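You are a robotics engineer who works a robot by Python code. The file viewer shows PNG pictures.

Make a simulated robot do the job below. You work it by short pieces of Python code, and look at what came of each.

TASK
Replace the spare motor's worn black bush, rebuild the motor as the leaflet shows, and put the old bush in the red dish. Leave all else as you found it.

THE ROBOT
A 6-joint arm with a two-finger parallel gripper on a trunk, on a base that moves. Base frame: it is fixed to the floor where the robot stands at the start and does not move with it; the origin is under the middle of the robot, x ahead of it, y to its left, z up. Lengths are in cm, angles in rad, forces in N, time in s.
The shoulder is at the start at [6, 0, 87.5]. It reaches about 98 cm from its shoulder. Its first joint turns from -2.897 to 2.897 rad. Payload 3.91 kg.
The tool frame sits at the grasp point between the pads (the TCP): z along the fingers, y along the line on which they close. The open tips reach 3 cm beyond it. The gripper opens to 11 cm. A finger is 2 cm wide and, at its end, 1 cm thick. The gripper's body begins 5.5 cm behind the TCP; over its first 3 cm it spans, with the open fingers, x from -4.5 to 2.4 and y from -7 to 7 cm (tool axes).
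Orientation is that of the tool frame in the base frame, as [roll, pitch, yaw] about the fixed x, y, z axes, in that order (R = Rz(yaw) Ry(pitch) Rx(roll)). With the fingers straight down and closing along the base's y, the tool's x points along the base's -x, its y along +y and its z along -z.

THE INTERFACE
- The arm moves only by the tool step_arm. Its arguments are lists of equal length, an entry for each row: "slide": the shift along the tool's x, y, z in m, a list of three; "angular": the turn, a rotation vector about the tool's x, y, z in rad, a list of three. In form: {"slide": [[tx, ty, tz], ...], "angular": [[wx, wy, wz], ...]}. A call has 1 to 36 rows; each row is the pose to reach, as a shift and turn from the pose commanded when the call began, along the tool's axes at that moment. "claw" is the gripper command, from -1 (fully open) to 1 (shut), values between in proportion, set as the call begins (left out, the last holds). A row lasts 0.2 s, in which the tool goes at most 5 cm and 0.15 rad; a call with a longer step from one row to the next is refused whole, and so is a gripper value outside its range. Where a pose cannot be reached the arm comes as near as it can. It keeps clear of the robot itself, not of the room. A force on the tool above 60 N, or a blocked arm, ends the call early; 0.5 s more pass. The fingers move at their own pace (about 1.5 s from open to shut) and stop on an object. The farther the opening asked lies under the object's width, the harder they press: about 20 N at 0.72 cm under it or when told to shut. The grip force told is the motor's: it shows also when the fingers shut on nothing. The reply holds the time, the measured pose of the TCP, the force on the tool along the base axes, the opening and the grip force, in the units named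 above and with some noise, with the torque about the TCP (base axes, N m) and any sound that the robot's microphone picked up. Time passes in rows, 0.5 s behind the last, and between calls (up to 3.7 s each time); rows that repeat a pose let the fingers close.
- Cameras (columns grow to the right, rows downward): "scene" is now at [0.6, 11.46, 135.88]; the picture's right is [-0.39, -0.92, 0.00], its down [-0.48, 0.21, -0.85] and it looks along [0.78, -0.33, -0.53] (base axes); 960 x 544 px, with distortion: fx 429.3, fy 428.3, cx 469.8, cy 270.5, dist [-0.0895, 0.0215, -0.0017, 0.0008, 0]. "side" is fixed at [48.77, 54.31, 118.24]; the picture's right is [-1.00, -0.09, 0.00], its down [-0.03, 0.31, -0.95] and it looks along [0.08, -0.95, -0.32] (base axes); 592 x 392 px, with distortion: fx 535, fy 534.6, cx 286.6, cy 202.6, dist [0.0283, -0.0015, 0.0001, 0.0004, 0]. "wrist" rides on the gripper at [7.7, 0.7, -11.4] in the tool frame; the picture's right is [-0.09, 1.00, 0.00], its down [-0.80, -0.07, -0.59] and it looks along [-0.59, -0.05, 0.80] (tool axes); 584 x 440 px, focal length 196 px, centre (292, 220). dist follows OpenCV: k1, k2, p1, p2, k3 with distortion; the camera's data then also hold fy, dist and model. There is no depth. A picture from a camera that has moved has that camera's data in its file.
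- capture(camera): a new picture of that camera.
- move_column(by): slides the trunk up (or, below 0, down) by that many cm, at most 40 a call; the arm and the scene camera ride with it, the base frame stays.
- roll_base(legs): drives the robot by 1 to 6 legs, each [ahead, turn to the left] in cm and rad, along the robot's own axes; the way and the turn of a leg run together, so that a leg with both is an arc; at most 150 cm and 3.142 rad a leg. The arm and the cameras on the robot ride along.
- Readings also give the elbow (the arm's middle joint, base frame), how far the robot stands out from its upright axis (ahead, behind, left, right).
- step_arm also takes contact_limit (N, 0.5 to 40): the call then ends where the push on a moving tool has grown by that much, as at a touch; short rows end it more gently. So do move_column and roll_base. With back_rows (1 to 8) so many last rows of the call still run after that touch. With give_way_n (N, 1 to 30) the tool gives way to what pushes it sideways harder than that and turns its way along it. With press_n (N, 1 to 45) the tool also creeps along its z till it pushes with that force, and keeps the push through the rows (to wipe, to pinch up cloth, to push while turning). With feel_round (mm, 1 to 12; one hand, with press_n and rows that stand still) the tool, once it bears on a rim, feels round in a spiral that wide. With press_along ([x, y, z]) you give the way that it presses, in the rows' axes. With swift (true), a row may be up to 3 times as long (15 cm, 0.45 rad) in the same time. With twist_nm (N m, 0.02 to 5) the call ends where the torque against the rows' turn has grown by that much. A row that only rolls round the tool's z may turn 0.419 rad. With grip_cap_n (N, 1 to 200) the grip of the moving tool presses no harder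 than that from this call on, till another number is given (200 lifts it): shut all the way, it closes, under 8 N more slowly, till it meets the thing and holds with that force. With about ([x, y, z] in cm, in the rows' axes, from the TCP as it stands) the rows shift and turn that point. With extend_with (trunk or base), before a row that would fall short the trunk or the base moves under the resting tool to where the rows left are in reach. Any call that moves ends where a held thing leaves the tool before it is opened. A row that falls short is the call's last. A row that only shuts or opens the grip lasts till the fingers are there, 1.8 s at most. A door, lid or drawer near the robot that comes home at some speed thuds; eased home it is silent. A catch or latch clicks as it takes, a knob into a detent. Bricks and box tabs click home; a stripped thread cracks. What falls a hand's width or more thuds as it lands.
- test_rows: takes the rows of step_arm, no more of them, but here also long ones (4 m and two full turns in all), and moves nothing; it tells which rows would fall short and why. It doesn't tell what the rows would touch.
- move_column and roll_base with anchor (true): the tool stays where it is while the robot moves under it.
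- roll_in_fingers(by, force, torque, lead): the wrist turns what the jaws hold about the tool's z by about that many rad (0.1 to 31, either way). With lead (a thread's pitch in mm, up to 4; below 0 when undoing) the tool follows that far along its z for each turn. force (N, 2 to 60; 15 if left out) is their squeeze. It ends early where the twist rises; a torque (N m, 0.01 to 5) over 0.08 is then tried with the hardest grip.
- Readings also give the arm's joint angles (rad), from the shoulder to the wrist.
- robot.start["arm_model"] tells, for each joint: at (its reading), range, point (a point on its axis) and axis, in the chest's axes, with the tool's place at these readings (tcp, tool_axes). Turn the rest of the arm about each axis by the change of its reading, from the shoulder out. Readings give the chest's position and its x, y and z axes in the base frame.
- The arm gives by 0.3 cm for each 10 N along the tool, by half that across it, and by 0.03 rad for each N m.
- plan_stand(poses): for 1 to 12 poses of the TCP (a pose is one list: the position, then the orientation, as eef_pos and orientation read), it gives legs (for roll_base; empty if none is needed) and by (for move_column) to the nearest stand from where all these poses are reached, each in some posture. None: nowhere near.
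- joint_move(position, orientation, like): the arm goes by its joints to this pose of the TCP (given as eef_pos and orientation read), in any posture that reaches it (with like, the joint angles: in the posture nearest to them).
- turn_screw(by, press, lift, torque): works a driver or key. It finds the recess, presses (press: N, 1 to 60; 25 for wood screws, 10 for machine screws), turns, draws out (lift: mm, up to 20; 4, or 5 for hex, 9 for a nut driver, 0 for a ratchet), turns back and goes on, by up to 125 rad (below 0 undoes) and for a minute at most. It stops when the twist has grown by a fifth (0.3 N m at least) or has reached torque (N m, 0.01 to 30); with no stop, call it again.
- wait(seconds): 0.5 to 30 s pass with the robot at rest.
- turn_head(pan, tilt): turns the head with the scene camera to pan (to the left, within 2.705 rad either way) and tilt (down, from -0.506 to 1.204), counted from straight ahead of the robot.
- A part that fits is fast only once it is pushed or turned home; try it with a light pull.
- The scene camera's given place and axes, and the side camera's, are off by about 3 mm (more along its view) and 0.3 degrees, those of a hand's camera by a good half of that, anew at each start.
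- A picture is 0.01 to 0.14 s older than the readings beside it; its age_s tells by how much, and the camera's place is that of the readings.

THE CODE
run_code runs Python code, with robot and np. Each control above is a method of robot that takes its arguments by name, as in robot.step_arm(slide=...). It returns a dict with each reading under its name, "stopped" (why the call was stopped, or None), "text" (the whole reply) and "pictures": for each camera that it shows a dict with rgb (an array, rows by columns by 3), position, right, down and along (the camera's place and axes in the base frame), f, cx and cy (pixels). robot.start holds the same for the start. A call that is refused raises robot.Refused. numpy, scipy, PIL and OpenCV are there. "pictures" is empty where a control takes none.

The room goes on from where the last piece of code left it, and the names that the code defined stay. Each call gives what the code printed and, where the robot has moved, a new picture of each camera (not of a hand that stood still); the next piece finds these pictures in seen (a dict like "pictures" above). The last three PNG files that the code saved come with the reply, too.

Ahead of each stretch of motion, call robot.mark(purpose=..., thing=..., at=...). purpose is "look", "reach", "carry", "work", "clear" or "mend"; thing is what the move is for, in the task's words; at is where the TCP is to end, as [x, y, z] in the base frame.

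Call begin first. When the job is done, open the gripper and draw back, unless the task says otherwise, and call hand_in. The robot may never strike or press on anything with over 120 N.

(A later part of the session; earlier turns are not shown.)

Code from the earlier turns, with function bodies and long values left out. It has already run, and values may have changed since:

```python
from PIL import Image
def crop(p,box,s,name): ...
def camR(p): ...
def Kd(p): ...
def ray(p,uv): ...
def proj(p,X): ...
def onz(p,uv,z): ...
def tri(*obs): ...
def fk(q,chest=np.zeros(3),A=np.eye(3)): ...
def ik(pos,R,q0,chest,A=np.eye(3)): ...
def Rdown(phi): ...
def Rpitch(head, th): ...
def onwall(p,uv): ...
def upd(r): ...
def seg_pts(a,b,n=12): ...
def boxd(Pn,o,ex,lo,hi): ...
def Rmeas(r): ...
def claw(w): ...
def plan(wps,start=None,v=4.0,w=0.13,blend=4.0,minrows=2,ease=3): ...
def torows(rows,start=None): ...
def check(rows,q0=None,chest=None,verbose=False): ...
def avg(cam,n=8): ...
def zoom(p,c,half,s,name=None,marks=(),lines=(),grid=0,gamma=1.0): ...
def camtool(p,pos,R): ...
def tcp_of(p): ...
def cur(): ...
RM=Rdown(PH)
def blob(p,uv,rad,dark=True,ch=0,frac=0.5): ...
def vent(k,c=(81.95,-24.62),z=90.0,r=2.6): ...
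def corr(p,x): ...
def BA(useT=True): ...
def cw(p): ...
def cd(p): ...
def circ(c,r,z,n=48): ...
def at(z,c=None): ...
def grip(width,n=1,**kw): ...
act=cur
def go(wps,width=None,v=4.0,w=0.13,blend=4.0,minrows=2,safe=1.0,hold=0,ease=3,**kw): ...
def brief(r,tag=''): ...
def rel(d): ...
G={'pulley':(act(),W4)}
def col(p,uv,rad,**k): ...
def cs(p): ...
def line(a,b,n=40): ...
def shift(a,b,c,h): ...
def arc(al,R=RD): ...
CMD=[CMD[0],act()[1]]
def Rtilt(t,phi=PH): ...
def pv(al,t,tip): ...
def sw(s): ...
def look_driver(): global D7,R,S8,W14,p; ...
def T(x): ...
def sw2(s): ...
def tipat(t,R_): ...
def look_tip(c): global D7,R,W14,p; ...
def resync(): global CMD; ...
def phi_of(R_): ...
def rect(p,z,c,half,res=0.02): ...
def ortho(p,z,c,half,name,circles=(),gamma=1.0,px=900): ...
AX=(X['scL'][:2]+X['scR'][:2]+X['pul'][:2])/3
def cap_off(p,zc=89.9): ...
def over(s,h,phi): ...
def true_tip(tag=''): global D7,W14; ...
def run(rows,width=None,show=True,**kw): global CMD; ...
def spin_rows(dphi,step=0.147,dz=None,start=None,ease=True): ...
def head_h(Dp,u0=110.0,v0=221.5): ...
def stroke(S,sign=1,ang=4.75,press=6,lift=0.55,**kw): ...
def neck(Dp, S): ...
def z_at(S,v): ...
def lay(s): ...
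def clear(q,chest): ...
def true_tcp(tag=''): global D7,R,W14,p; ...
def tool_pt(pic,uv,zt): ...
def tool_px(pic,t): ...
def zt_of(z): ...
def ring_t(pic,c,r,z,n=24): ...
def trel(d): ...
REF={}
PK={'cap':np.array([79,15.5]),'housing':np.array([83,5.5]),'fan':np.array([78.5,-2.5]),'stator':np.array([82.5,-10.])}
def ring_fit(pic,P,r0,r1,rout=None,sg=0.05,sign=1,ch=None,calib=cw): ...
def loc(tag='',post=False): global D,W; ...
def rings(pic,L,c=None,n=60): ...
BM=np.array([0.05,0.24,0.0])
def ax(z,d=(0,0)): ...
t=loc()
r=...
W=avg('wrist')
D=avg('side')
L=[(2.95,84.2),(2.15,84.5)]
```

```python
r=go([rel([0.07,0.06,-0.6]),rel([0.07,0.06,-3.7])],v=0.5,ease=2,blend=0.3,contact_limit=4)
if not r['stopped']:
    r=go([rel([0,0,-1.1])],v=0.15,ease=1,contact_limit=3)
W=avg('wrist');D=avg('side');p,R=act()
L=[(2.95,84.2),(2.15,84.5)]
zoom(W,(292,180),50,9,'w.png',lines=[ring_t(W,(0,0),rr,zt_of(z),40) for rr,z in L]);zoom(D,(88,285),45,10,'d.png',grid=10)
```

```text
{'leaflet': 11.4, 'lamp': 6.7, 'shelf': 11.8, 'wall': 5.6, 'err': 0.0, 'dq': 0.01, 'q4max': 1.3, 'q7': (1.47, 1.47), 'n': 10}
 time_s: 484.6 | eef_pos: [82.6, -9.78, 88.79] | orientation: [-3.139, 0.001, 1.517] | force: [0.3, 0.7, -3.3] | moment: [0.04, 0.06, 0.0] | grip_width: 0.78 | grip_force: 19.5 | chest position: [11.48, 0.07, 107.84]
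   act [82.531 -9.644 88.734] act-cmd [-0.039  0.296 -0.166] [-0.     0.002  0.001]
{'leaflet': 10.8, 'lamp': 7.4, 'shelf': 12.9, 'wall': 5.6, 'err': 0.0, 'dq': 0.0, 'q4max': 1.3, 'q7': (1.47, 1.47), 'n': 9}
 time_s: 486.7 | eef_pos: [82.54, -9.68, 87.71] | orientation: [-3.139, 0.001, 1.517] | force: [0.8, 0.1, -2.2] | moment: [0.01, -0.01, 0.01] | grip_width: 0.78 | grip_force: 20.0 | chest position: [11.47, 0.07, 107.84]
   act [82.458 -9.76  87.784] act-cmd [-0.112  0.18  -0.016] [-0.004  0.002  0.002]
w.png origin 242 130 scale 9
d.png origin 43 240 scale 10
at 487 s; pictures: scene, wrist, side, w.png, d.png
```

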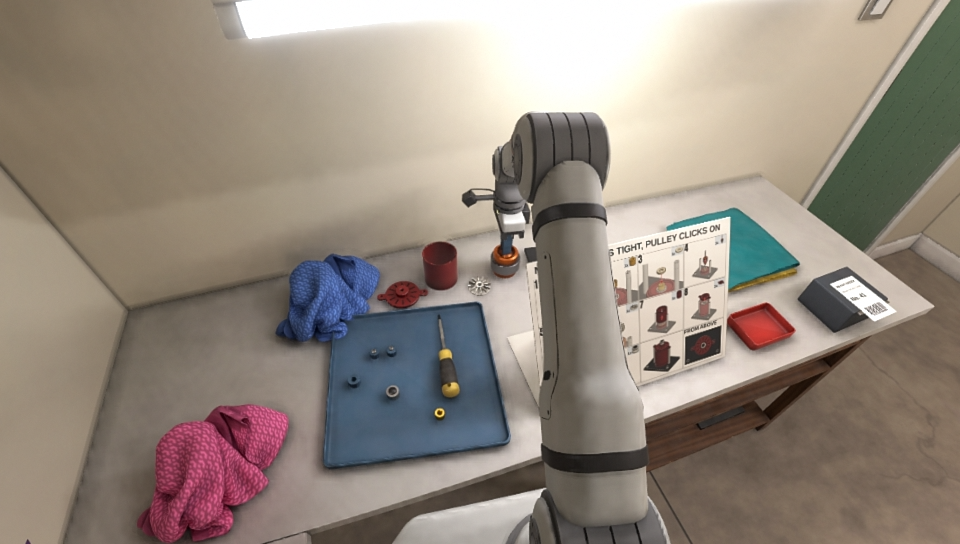

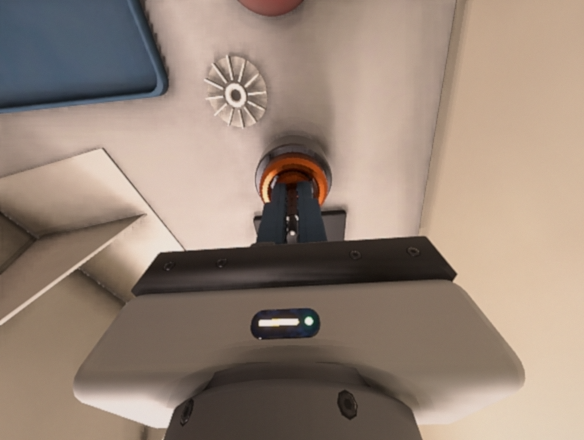

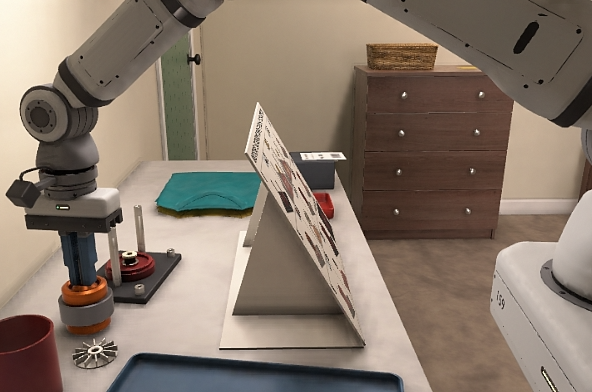

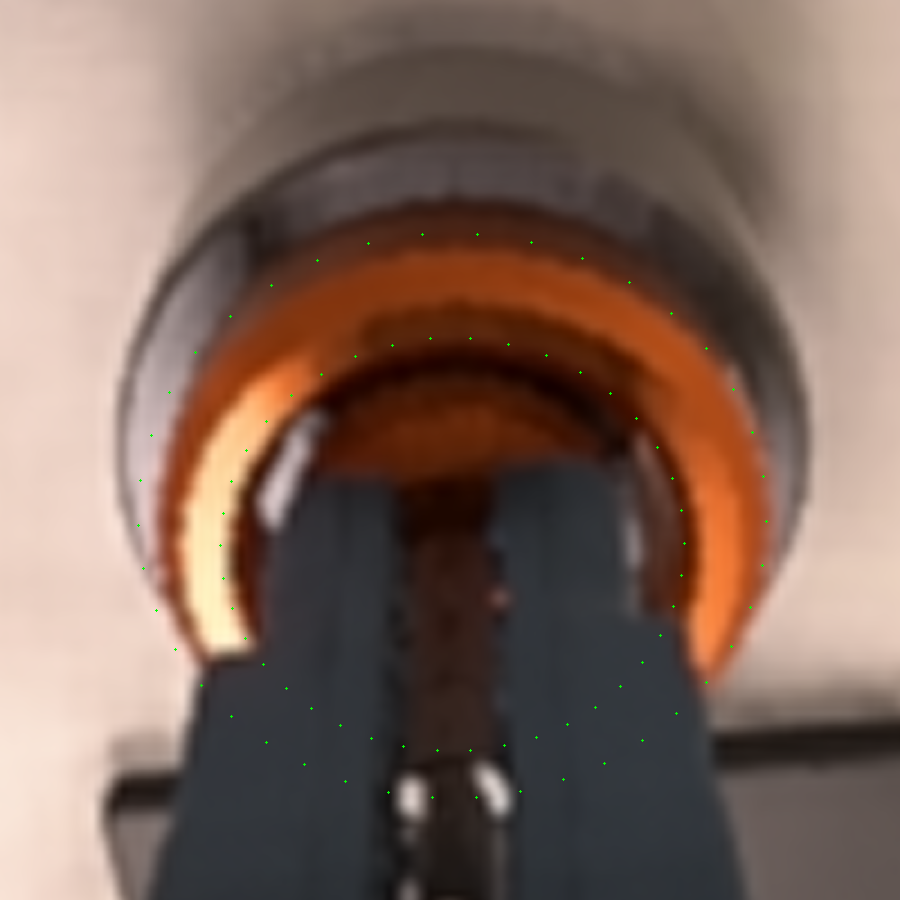

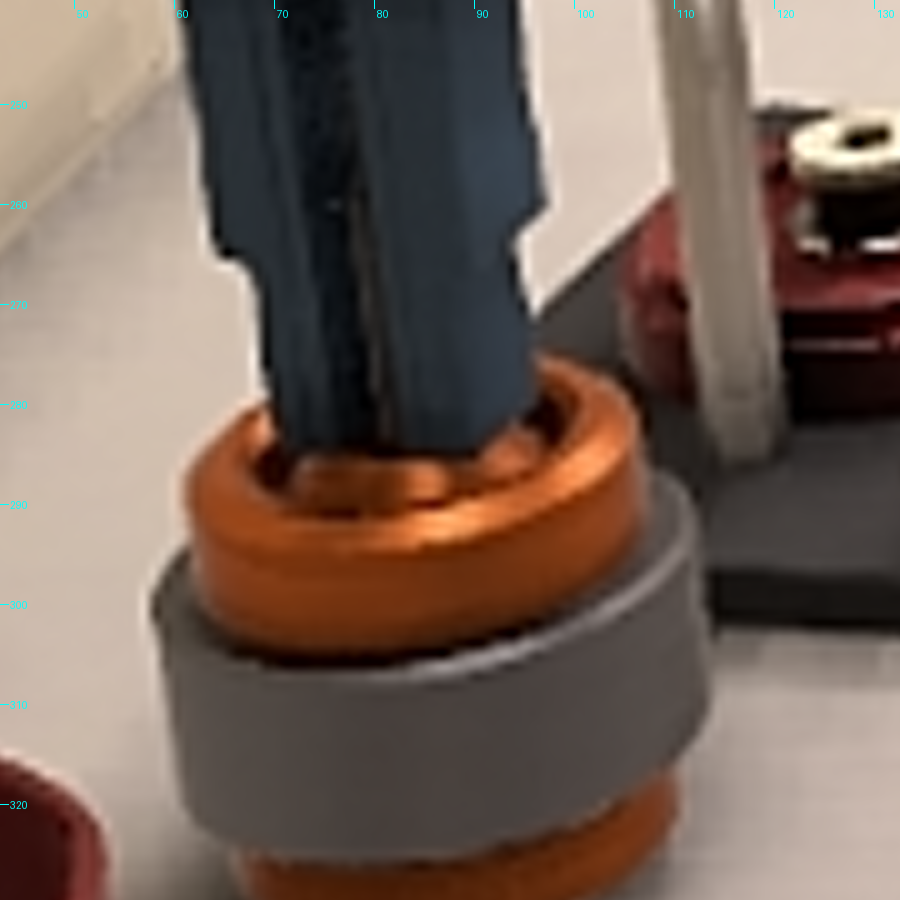

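```python
Du=REF['rotor_up'][1];c=cd(Du)
for z in (83.6,83.8,84.0,84.2,84.4): print(z,proj(c,at(z)),proj(c,at(z)+np.array([-0.12,0.3,0])))
print(np.round(Du['rgbf'][238:250,125:131].mean(2)))
Wg=REF['rotor_up'][0]
a=zoom(Wg,(292,205),35,7);b=zoom(W,(292,205),35,7)
im=Image.new('RGB',(980,490));im.paste(a,(0,0));im.paste(b,(490,0));im.save('w.png')
for z in (81.6,81.8,82.0,82.2): print(z,proj(c,at(z)))
```

```text
83.6 [127.969 246.678] [128.009 247.42 ]
83.8 [127.855 245.555] [127.894 246.293]
84.0 [127.74  244.429] [127.779 245.165]
84.2 [127.625 243.303] [127.664 244.035]
84.4 [127.51  242.174] [127.548 242.903]
[[111.  74.  68.  72.  78. 174.]
 [143.  80.  68.  72.  82. 153.]
 [148.  82.  78.  78.  82. 150.]
 [172.  78.  83.  87.  86. 134.]
 [183.  78.  86.  89.  85. 125.]
 [188.  71.  77.  82.  76. 130.]
 [202. 146.  60.  62.  96. 180.]
 [198. 205. 207. 210. 206. 201.]
 [194. 195. 197. 197. 196. 195.]
 [194. 194. 194. 193. 193. 194.]
 [194. 193. 193. 193. 193. 194.]
 [200. 197. 196. 194. 194. 195.]]
81.6 [129.103 257.829]
81.8 [128.991 256.72 ]
82.0 [128.878 255.611]
82.2 [128.765 254.5  ]
at 487 s; pictures: w.png
```

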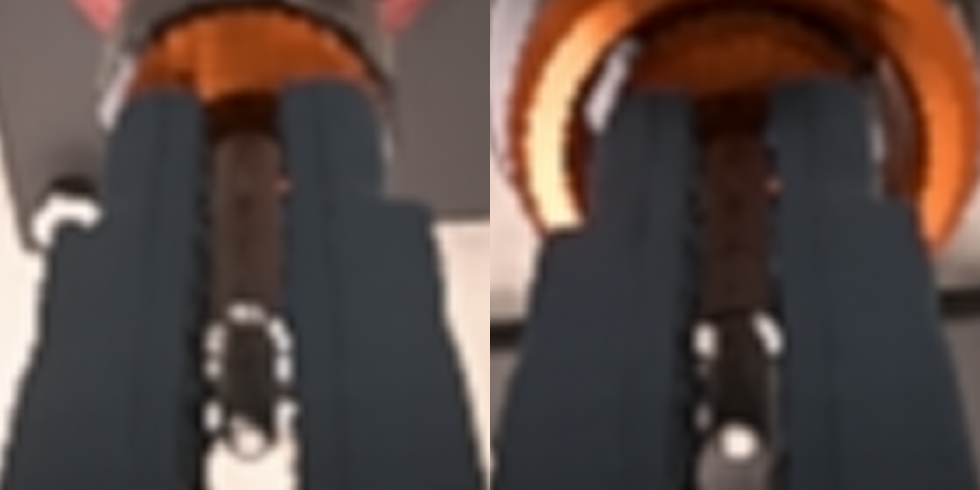

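```python
r=go([rel([0,0,-0.25])],v=0.08,ease=1,contact_limit=2.5)
G['rotor_park']=(act(),avg('wrist'),list(CMD))
robot.mark(purpose='clear',thing='rotor',at=[82.5,-10,94])
grip(1.7)
W=avg('wrist');D=avg('side')
zoom(W,(292,195),50,9,'w.png');zoom(D,(88,270),45,10,'d.png',grid=10)
```

```text
{'leaflet': 10.7, 'lamp': 7.7, 'shelf': 13.3, 'wall': 5.6, 'err': 0.0, 'dq': 0.0, 'q4max': 1.3, 'q7': (1.47, 1.47), 'n': 4}
 time_s: 487.7 | eef_pos: [82.57, -9.68, 87.71] | orientation: [-3.137, 0.001, 1.517] | force: [-1.0, -0.6, -1.3] | moment: [0.03, 0.04, 0.0] | grip_width: 0.78 | grip_force: 20.2 | chest position: [11.47, 0.07, 107.84] | stopped in row 2: the force on the tool changed by as much as was asked; the commanded pose now lies on the row's line, as far along as the tool got
   act [82.477 -9.67  87.58 ] act-cmd [-0.093  0.27   0.03 ] [-0.001  0.004  0.002]
   cmd on line [82.57  -9.94  87.646]
 time_s: 488.5 | eef_pos: [82.53, -9.64, 87.78] | orientation: [-3.137, 0.001, 1.517] | force: [0.4, 0.0, 1.0] | mean force: [-0.19, -0.22, 0.03] | moment: [0.0, -0.05, 0.01] | grip_width: 1.67 | grip_force: 1.1 | chest position: [11.46, 0.07, 107.84]
   at [82.522 -9.661 87.58 ]
w.png origin 242 145 scale 9
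d.png origin 43 225 scale 10
at 489 s; pictures: scene, wrist, side, w.png, d.png
```

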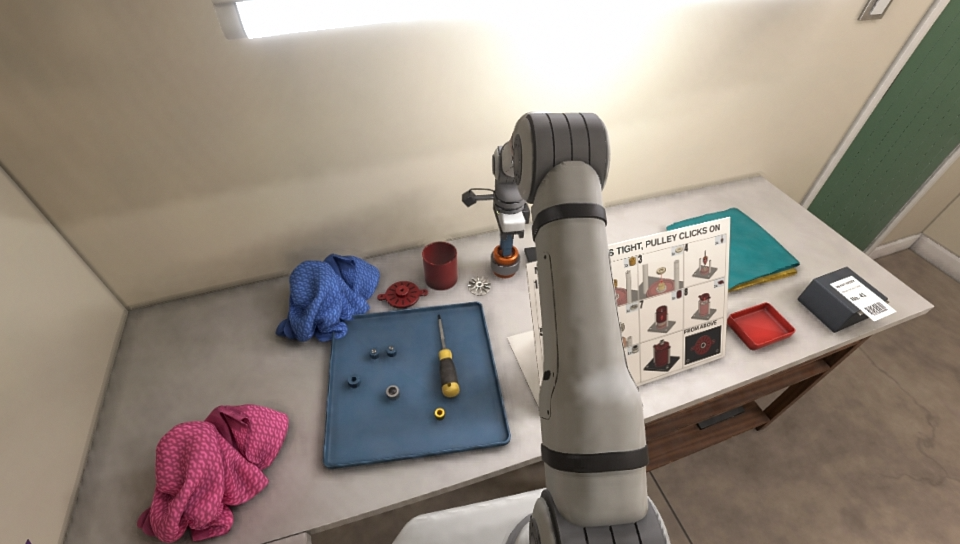

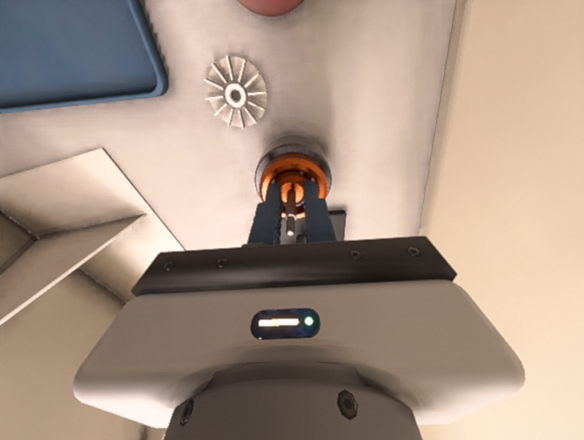

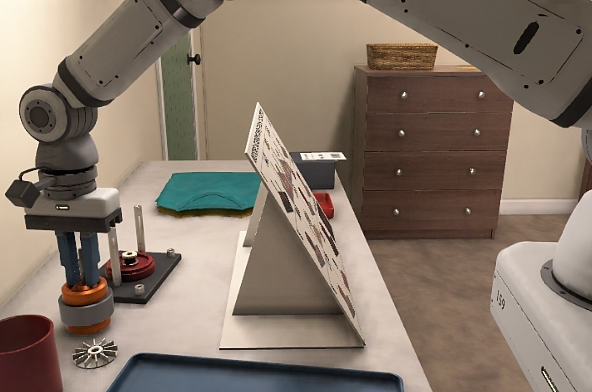

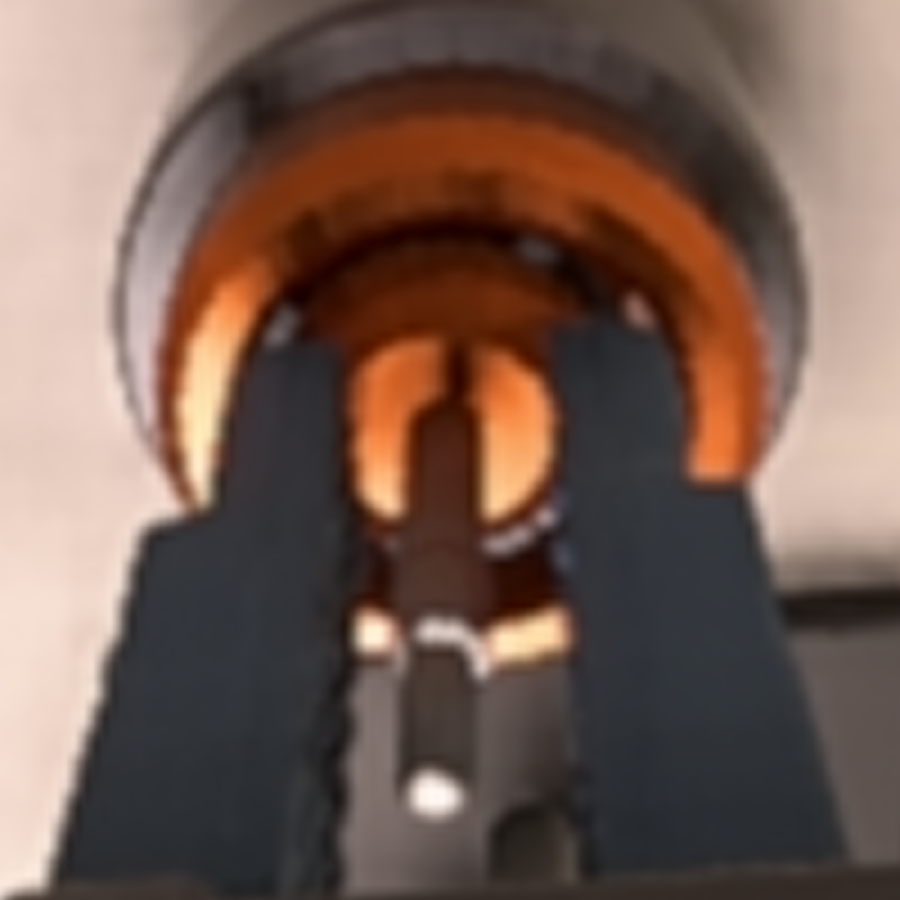

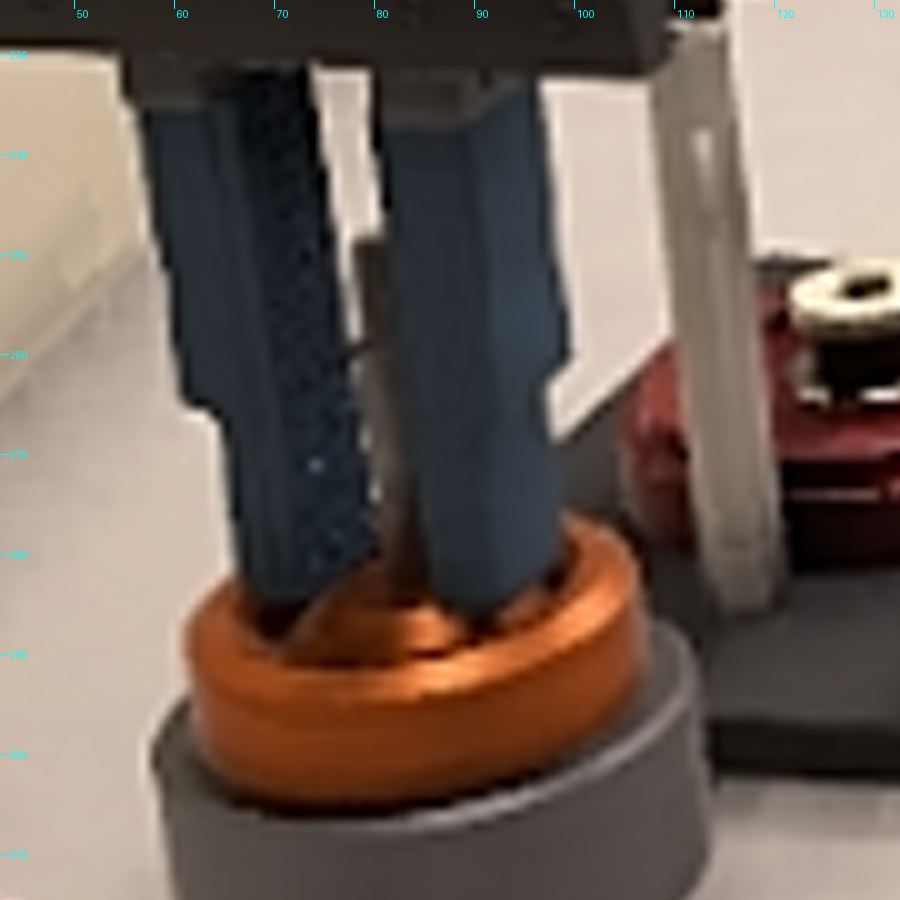

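```python
c=cd(D)
for uv in [(158,211),(175,216),(200,217),(230,216),(252,213),(238,232),(247,232),(222,347)]: print(uv,onz(c,uv,78.0))
PK['washer']=np.array([78.0,-40.5])
print(check([(at(81.0,PK['washer']),RM)]))
print(check([(at(84.1),RM)]))
S=avg('scene');zoom(S,(760,320),60,8,'s.png',grid=10)
```

```text
(158, 211) [ 88.129 -57.96   78.   ]
(175, 216) [ 83.322 -54.984  78.   ]
(200, 217) [ 77.643 -54.793  78.   ]
(230, 216) [ 71.169 -55.973  78.   ]
(252, 213) [ 66.601 -58.346  78.   ]
(238, 232) [ 67.735 -46.572  78.   ]
(247, 232) [ 65.9   -46.723  78.   ]
(222, 347) [62.729 -5.759 78.   ]
{'leaflet': 0.4, 'lamp': 19.4, 'shelf': 25.1, 'wall': 13.5, 'err': 0.0, 'dq': 0, 'q4max': 0.86, 'q7': (1.03, 1.03), 'n': 1}
{'leaflet': 6.6, 'lamp': 12.3, 'shelf': 18.0, 'wall': 7.8, 'err': 0.0, 'dq': 0, 'q4max': 1.12, 'q7': (1.26, 1.26), 'n': 1}
s.png origin 700 260 scale 8
at 489 s; pictures: s.png
```

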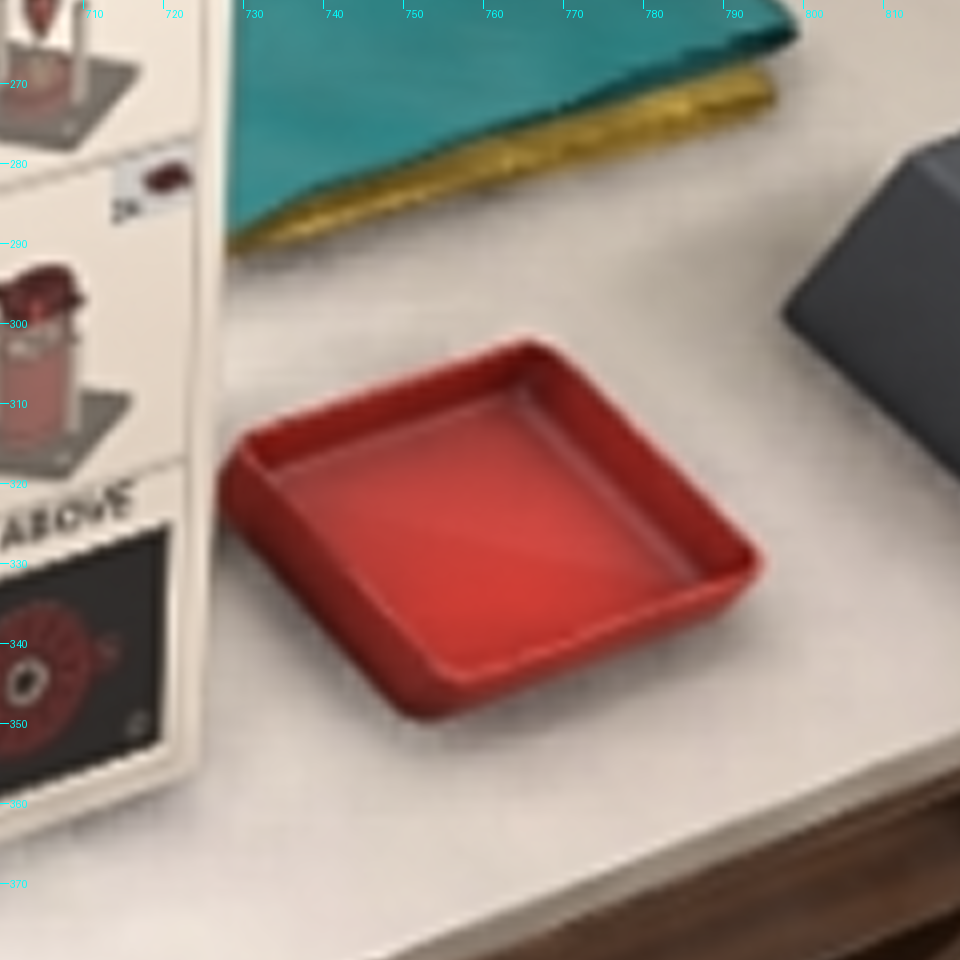

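```python
for c_ in [(80,-40),(82,-40.5),(83,-40.5),(84,-41),(85,-41),(86,-40),(84,-39)]:
    print(c_,check(plan([(at(90,c_),RM),(at(81.0,c_),RM)],start=(at(92),RM))))
```

```text
(80, -40) {'leaflet': -0.0, 'lamp': 10.0, 'shelf': 15.3, 'wall': 8.0, 'err': 0.0, 'dq': 0.1, 'q4max': 1.11, 'q7': (1.06, 1.25), 'n': 9}
(82, -40.5) {'leaflet': -2.1, 'lamp': 10.1, 'shelf': 15.4, 'wall': 7.9, 'err': 0.0, 'dq': 0.16, 'q4max': 1.1, 'q7': (1.06, 1.25), 'n': 9}
(83, -40.5) {'leaflet': -4.6, 'lamp': 10.1, 'shelf': 15.4, 'wall': 7.8, 'err': 0.0, 'dq': 0.2, 'q4max': 1.1, 'q7': (1.07, 1.25), 'n': 9}
(84, -41) {'leaflet': -4.6, 'lamp': 10.1, 'shelf': 15.5, 'wall': 7.6, 'err': 0.77, 'dq': 0.3, 'q4max': 1.09, 'q7': (1.07, 1.25), 'n': 9}
(85, -41) {'leaflet': -4.8, 'lamp': 10.2, 'shelf': 15.5, 'wall': 6.9, 'err': 1.36, 'dq': 0.45, 'q4max': 1.09, 'q7': (1.08, 1.25), 'n': 9}
(86, -40) {'leaflet': -4.8, 'lamp': 10.2, 'shelf': 15.5, 'wall': 6.2, 'err': 1.61, 'dq': 0.41, 'q4max': 1.09, 'q7': (1.1, 1.25), 'n': 9}
(84, -39) {'leaflet': -4.8, 'lamp': 10.1, 'shelf': 15.5, 'wall': 7.4, 'err': 0.05, 'dq': 0.21, 'q4max': 1.09, 'q7': (1.09, 1.25), 'n': 9}
at 489 s; pictures: none, as the robot has not moved
```

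```python
for c_ in [(73,-13),(73.5,-12),(73,-10),(72.5,-8),(72,-7),(74,-14)]:
    print(c_,check(plan([(at(93,c_),RM),(at(81.0,c_),RM)],start=(at(93),RM))))
Dp=D;c=cd(D)
zoom(D,(160,315),80,6,'d.png',grid=20,marks=[proj(c,at(78,c_)) for c_ in [(73,-13),(73,-10),(72,-7)]])
```

```text
(73, -13) {'leaflet': 2.6, 'lamp': 7.0, 'shelf': 10.9, 'wall': 8.3, 'err': 0.0, 'dq': 0.13, 'q4max': 1.68, 'q7': (1.27, 1.39), 'n': 10}
(73.5, -12) {'leaflet': 3.3, 'lamp': 6.9, 'shelf': 10.8, 'wall': 8.2, 'err': 0.0, 'dq': 0.13, 'q4max': 1.67, 'q7': (1.27, 1.41), 'n': 10}
(73, -10) {'leaflet': 3.0, 'lamp': 6.6, 'shelf': 10.6, 'wall': 8.2, 'err': 0.0, 'dq': 0.13, 'q4max': 1.7, 'q7': (1.27, 1.45), 'n': 10}
(72.5, -8) {'leaflet': 2.7, 'lamp': 6.3, 'shelf': 10.4, 'wall': 8.2, 'err': 0.0, 'dq': 0.12, 'q4max': 1.73, 'q7': (1.27, 1.48), 'n': 11}
(72, -7) {'leaflet': 2.2, 'lamp': 6.2, 'shelf': 10.2, 'wall': 8.2, 'err': 0.0, 'dq': 0.13, 'q4max': 1.76, 'q7': (1.27, 1.5), 'n': 11}
(74, -14) {'leaflet': 3.6, 'lamp': 7.2, 'shelf': 11.0, 'wall': 8.3, 'err': 0.0, 'dq': 0.14, 'q4max': 1.63, 'q7': (1.27, 1.38), 'n': 9}
d.png origin 80 235 scale 6
at 489 s; pictures: d.png
```

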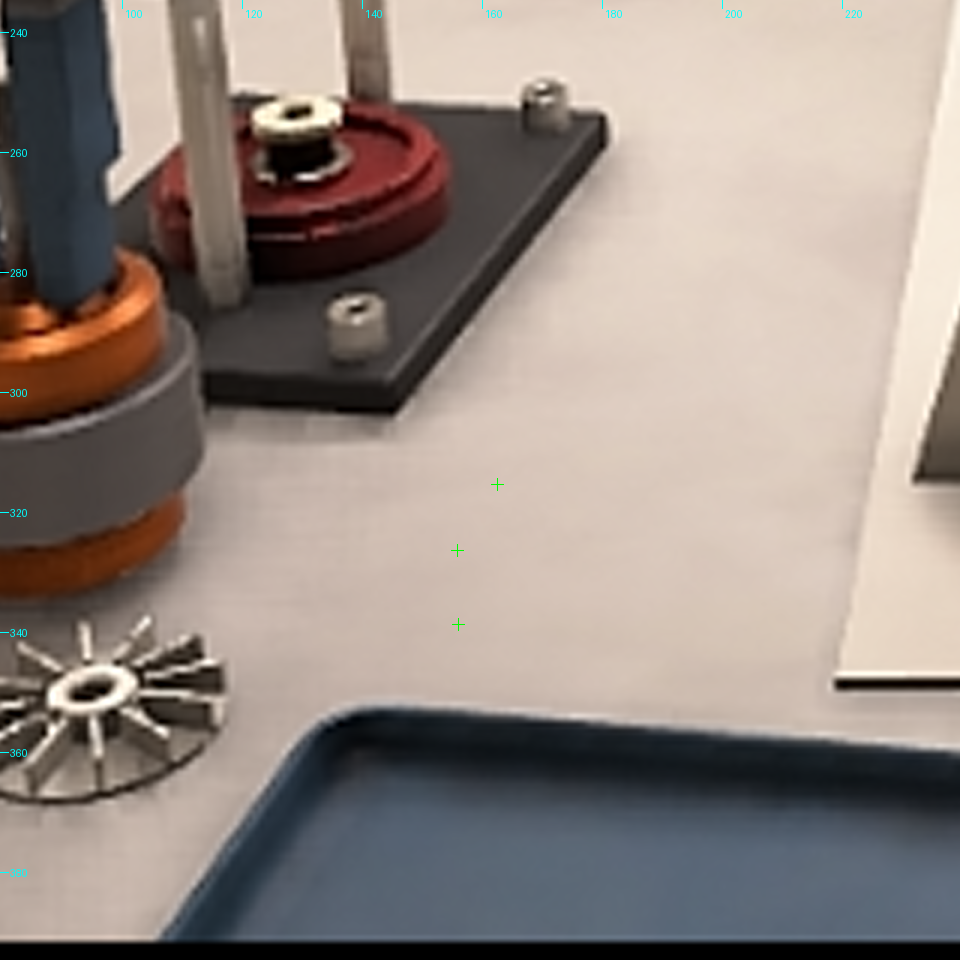

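```python
PK['washer']=np.array([73.8,-13.3])
r=go([rel([0,0,0.8])],v=0.6,ease=1) if False else None
robot.mark(purpose='reach',thing='washer',at=[82.0,-24.6,84.9])
rows=plan([rel([0,0,5.8]),ax(93.4,(0.1,2.0)),ax(90.5),ax(87.0)],start=CMD,v=3,blend=1.5)
print(check(rows))
r=run(rows,width=3.5)
t=loc();REF['washer_hover']=(W,D,t.copy())
o=act()[0]-t
L=[(1.2,82.4),(0.42,82.4),(3.05,81.1),(3.5,81.1)]
zoom(W,(292,170),45,10,'w.png',grid=10,lines=rings(cw(W),L,AX+o[:2],n=40))
L=[(1.2,82.4),(1.2,82.05),(0.9,80.9),(1.3,80.9)]
zoom(D,(127,250),25,18,'d.png',grid=10,lines=rings(cd(D),L,n=24))
print(ring_fit(W,at(82.4),0.42,1.2))
```

```text
{'leaflet': 8.3, 'lamp': 6.7, 'shelf': 11.8, 'wall': 5.6, 'err': 0.0, 'dq': 0.04, 'q4max': 1.3, 'q7': (1.26, 1.47), 'n': 11}
 time_s: 491.1 | eef_pos: [81.75, -24.72, 87.07] | orientation: [-3.137, 0.002, 1.516] | force: [0.2, 0.3, 1.0] | moment: [-0.02, 0.06, -0.01] | grip_width: 3.52 | grip_force: 0.0 | chest position: [11.47, 0.06, 107.84]
   act [ 81.851 -24.803  86.931] act-cmd [-0.105  0.043 -0.069] [-0.001  0.004  0.002]
 tcp [ 81.784 -24.775  86.931] off [ 0.067 -0.027] 0.916 cmd [ 81.956 -24.846  87.   ]
w.png origin 247 125 scale 10
d.png origin 102 225 scale 18
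(array([ 0.004, -0.033]), np.float64(0.849))
at 491 s; pictures: scene, wrist, side, w.png, d.png
```

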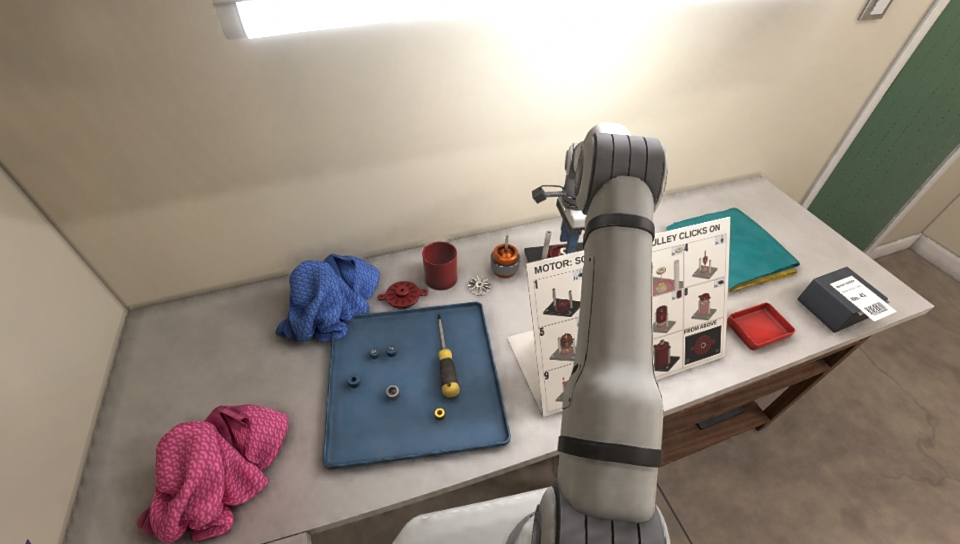

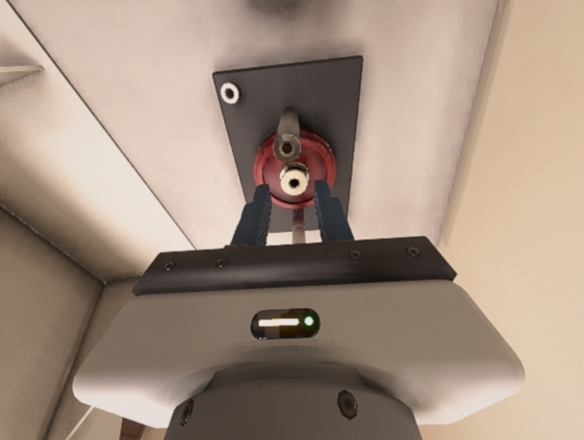

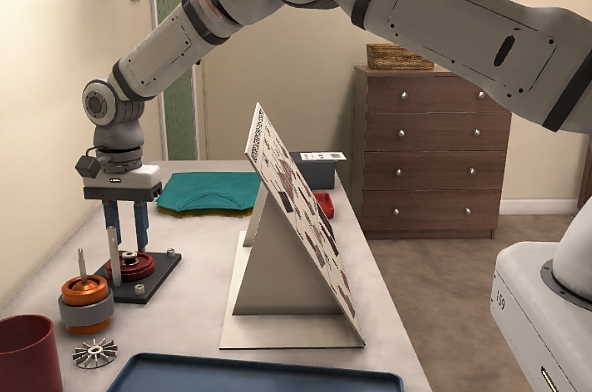

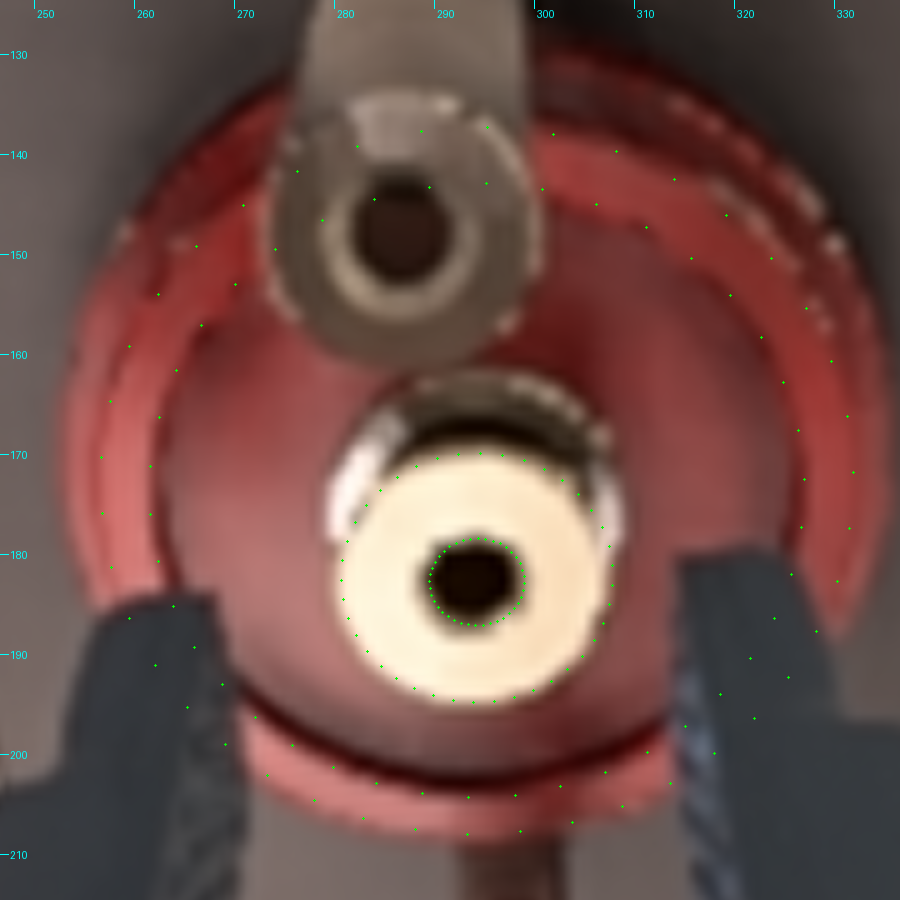

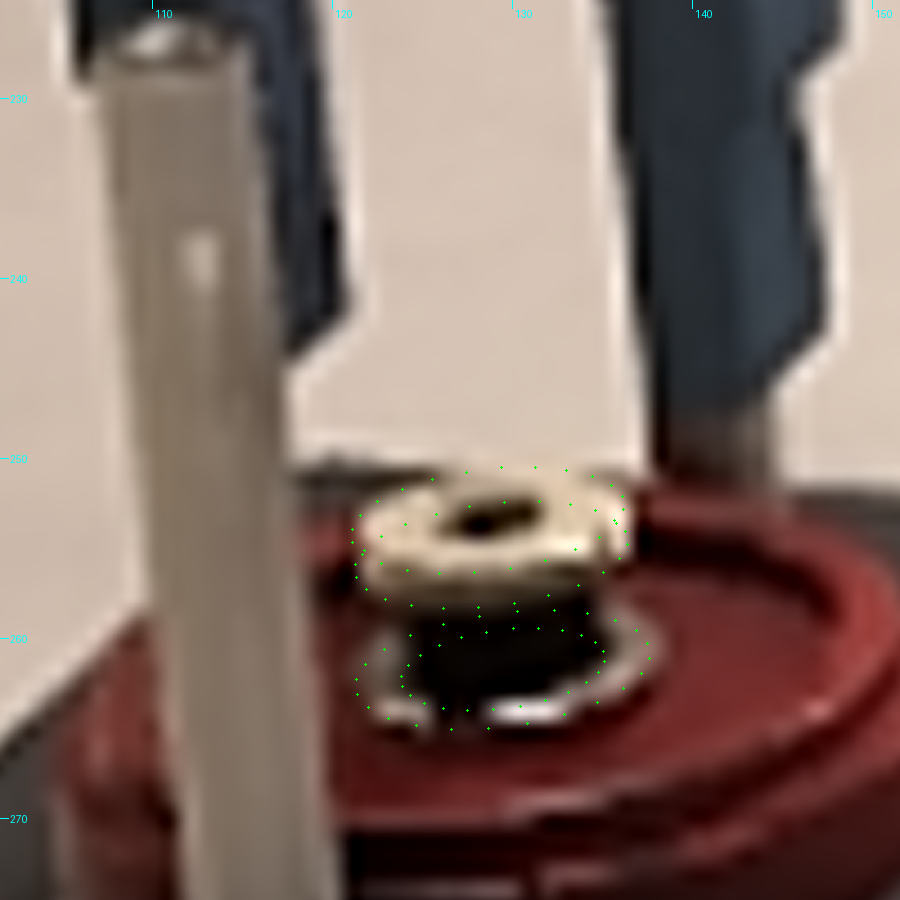

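```python
r=go([ax(84.9)],v=0.5,ease=2,width=3.3,contact_limit=4)
t=loc()
if not r['stopped']:
    r=grip(0,grip_cap_n=10)
t=loc()
G['washer']=(act(),W,list(CMD),t.copy());REF['washer_grip']=(W,D,t.copy())
zoom(W,(292,185),45,10,'w.png');zoom(D,(127,250),25,18,'d.png',grid=10)
```

```text
{'leaflet': 7.0, 'lamp': 11.3, 'shelf': 16.9, 'wall': 7.9, 'err': 0.0, 'dq': 0.01, 'q4max': 1.13, 'q7': (1.26, 1.26), 'n': 6}
 time_s: 492.7 | eef_pos: [81.83, -24.69, 84.8] | orientation: [-3.137, 0.002, 1.516] | force: [-0.9, 0.0, 0.1] | moment: [0.01, -0.02, -0.03] | grip_width: 3.32 | grip_force: 0.0 | chest position: [11.45, 0.06, 107.84]
   act [ 81.773 -24.64   84.839] act-cmd [-0.183  0.206 -0.061] [-0.002  0.005  0.001]
 tcp [ 81.806 -24.6    84.839] off [-0.033 -0.04 ] 0.894 cmd [ 81.956 -24.846  84.9  ]
 time_s: 493.6 | eef_pos: [81.8, -24.66, 84.96] | orientation: [-3.141, 0.002, 1.518] | force: [-0.3, 0.5, -0.4] | mean force: [-0.16, -0.15, 0.03] | moment: [0.03, 0.02, 0.0] | grip_width: 2.32 | grip_force: 8.3 | chest position: [11.47, 0.07, 107.84]
   at [ 81.929 -24.577  85.025]
 tcp [ 81.915 -24.608  85.025] off [0.014 0.03 ] 0.902 cmd [ 81.956 -24.846  84.9  ]
w.png origin 247 140 scale 10
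d.png origin 102 225 scale 18
at 494 s; pictures: scene, wrist, side, w.png, d.png
```

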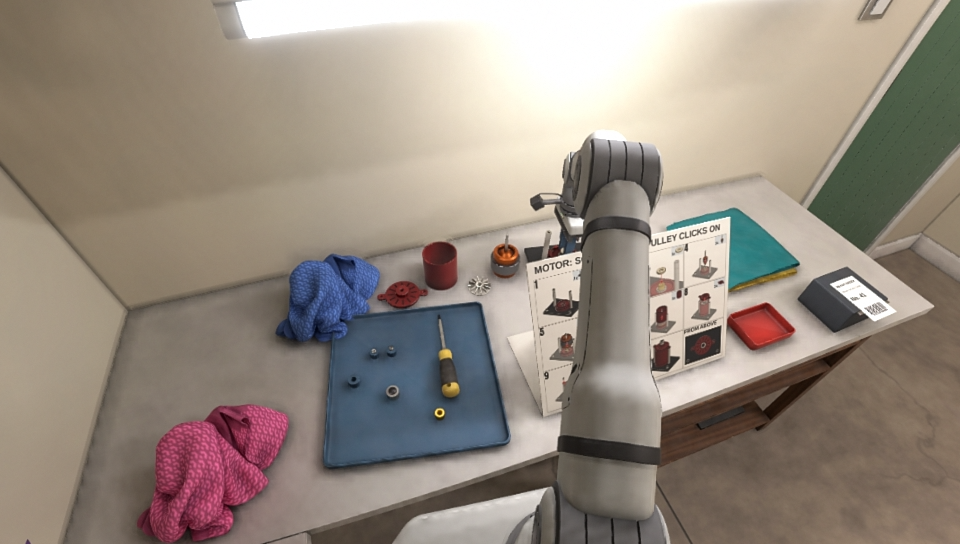

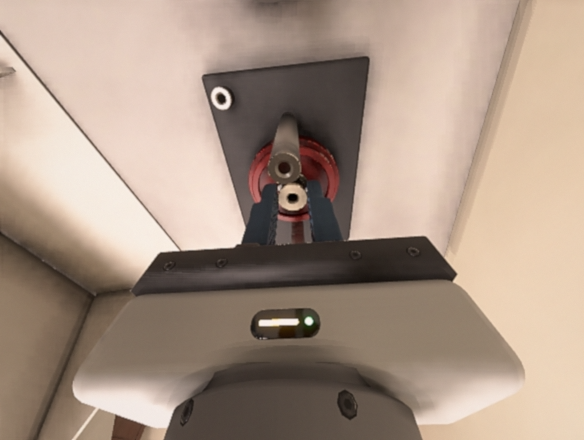

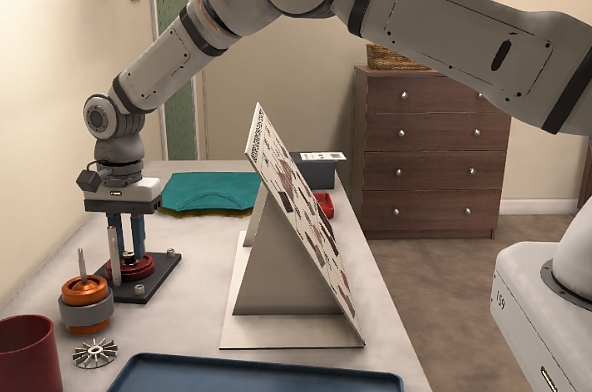

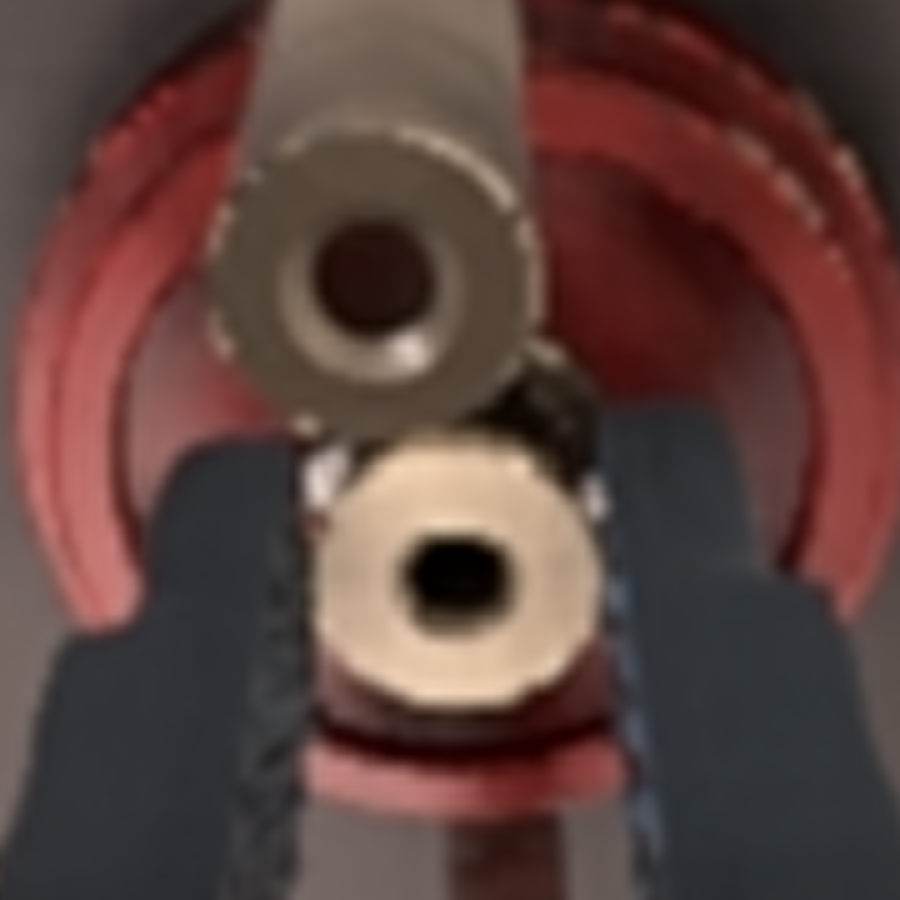

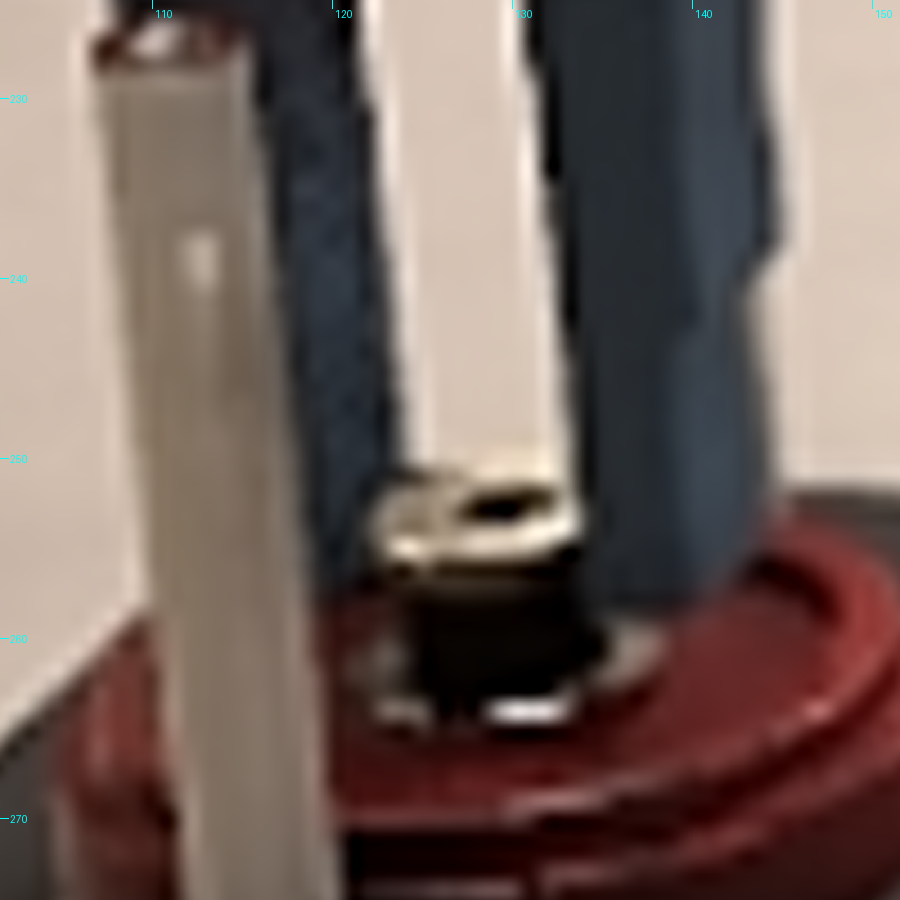

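```python
robot.mark(purpose='carry',thing='washer',at=[73.8,-13.3,81.0])
r=go([rel([0,0,3.5]),(np.array([76.0,-22.5,90.5]),RM),(at(88.5,PK['washer']),RM),(at(81.8,PK['washer']),RM)],v=3,blend=2.0)
W=avg('wrist');D=avg('side')
zoom(W,(292,185),45,10,'w.png');zoom(D,(140,285),60,8,'d.png',grid=10)
```

```text
{'leaflet': 3.6, 'lamp': 7.0, 'shelf': 11.2, 'wall': 7.9, 'err': 0.0, 'dq': 0.13, 'q4max': 1.65, 'q7': (1.26, 1.39), 'n': 12}
 time_s: 496.5 | eef_pos: [73.81, -12.86, 81.9] | orientation: [-3.141, 0.002, 1.518] | force: [-0.9, 0.6, 0.3] | moment: [-0.02, -0.01, 0.01] | grip_width: 2.32 | grip_force: 9.2 | chest position: [11.44, 0.07, 107.84]
   act [ 73.823 -12.962  81.963] act-cmd [0.023 0.338 0.163] [-0.002 -0.001  0.001]
w.png origin 247 140 scale 10
d.png origin 80 225 scale 8
at 496 s; pictures: scene, wrist, side, w.png, d.png
```

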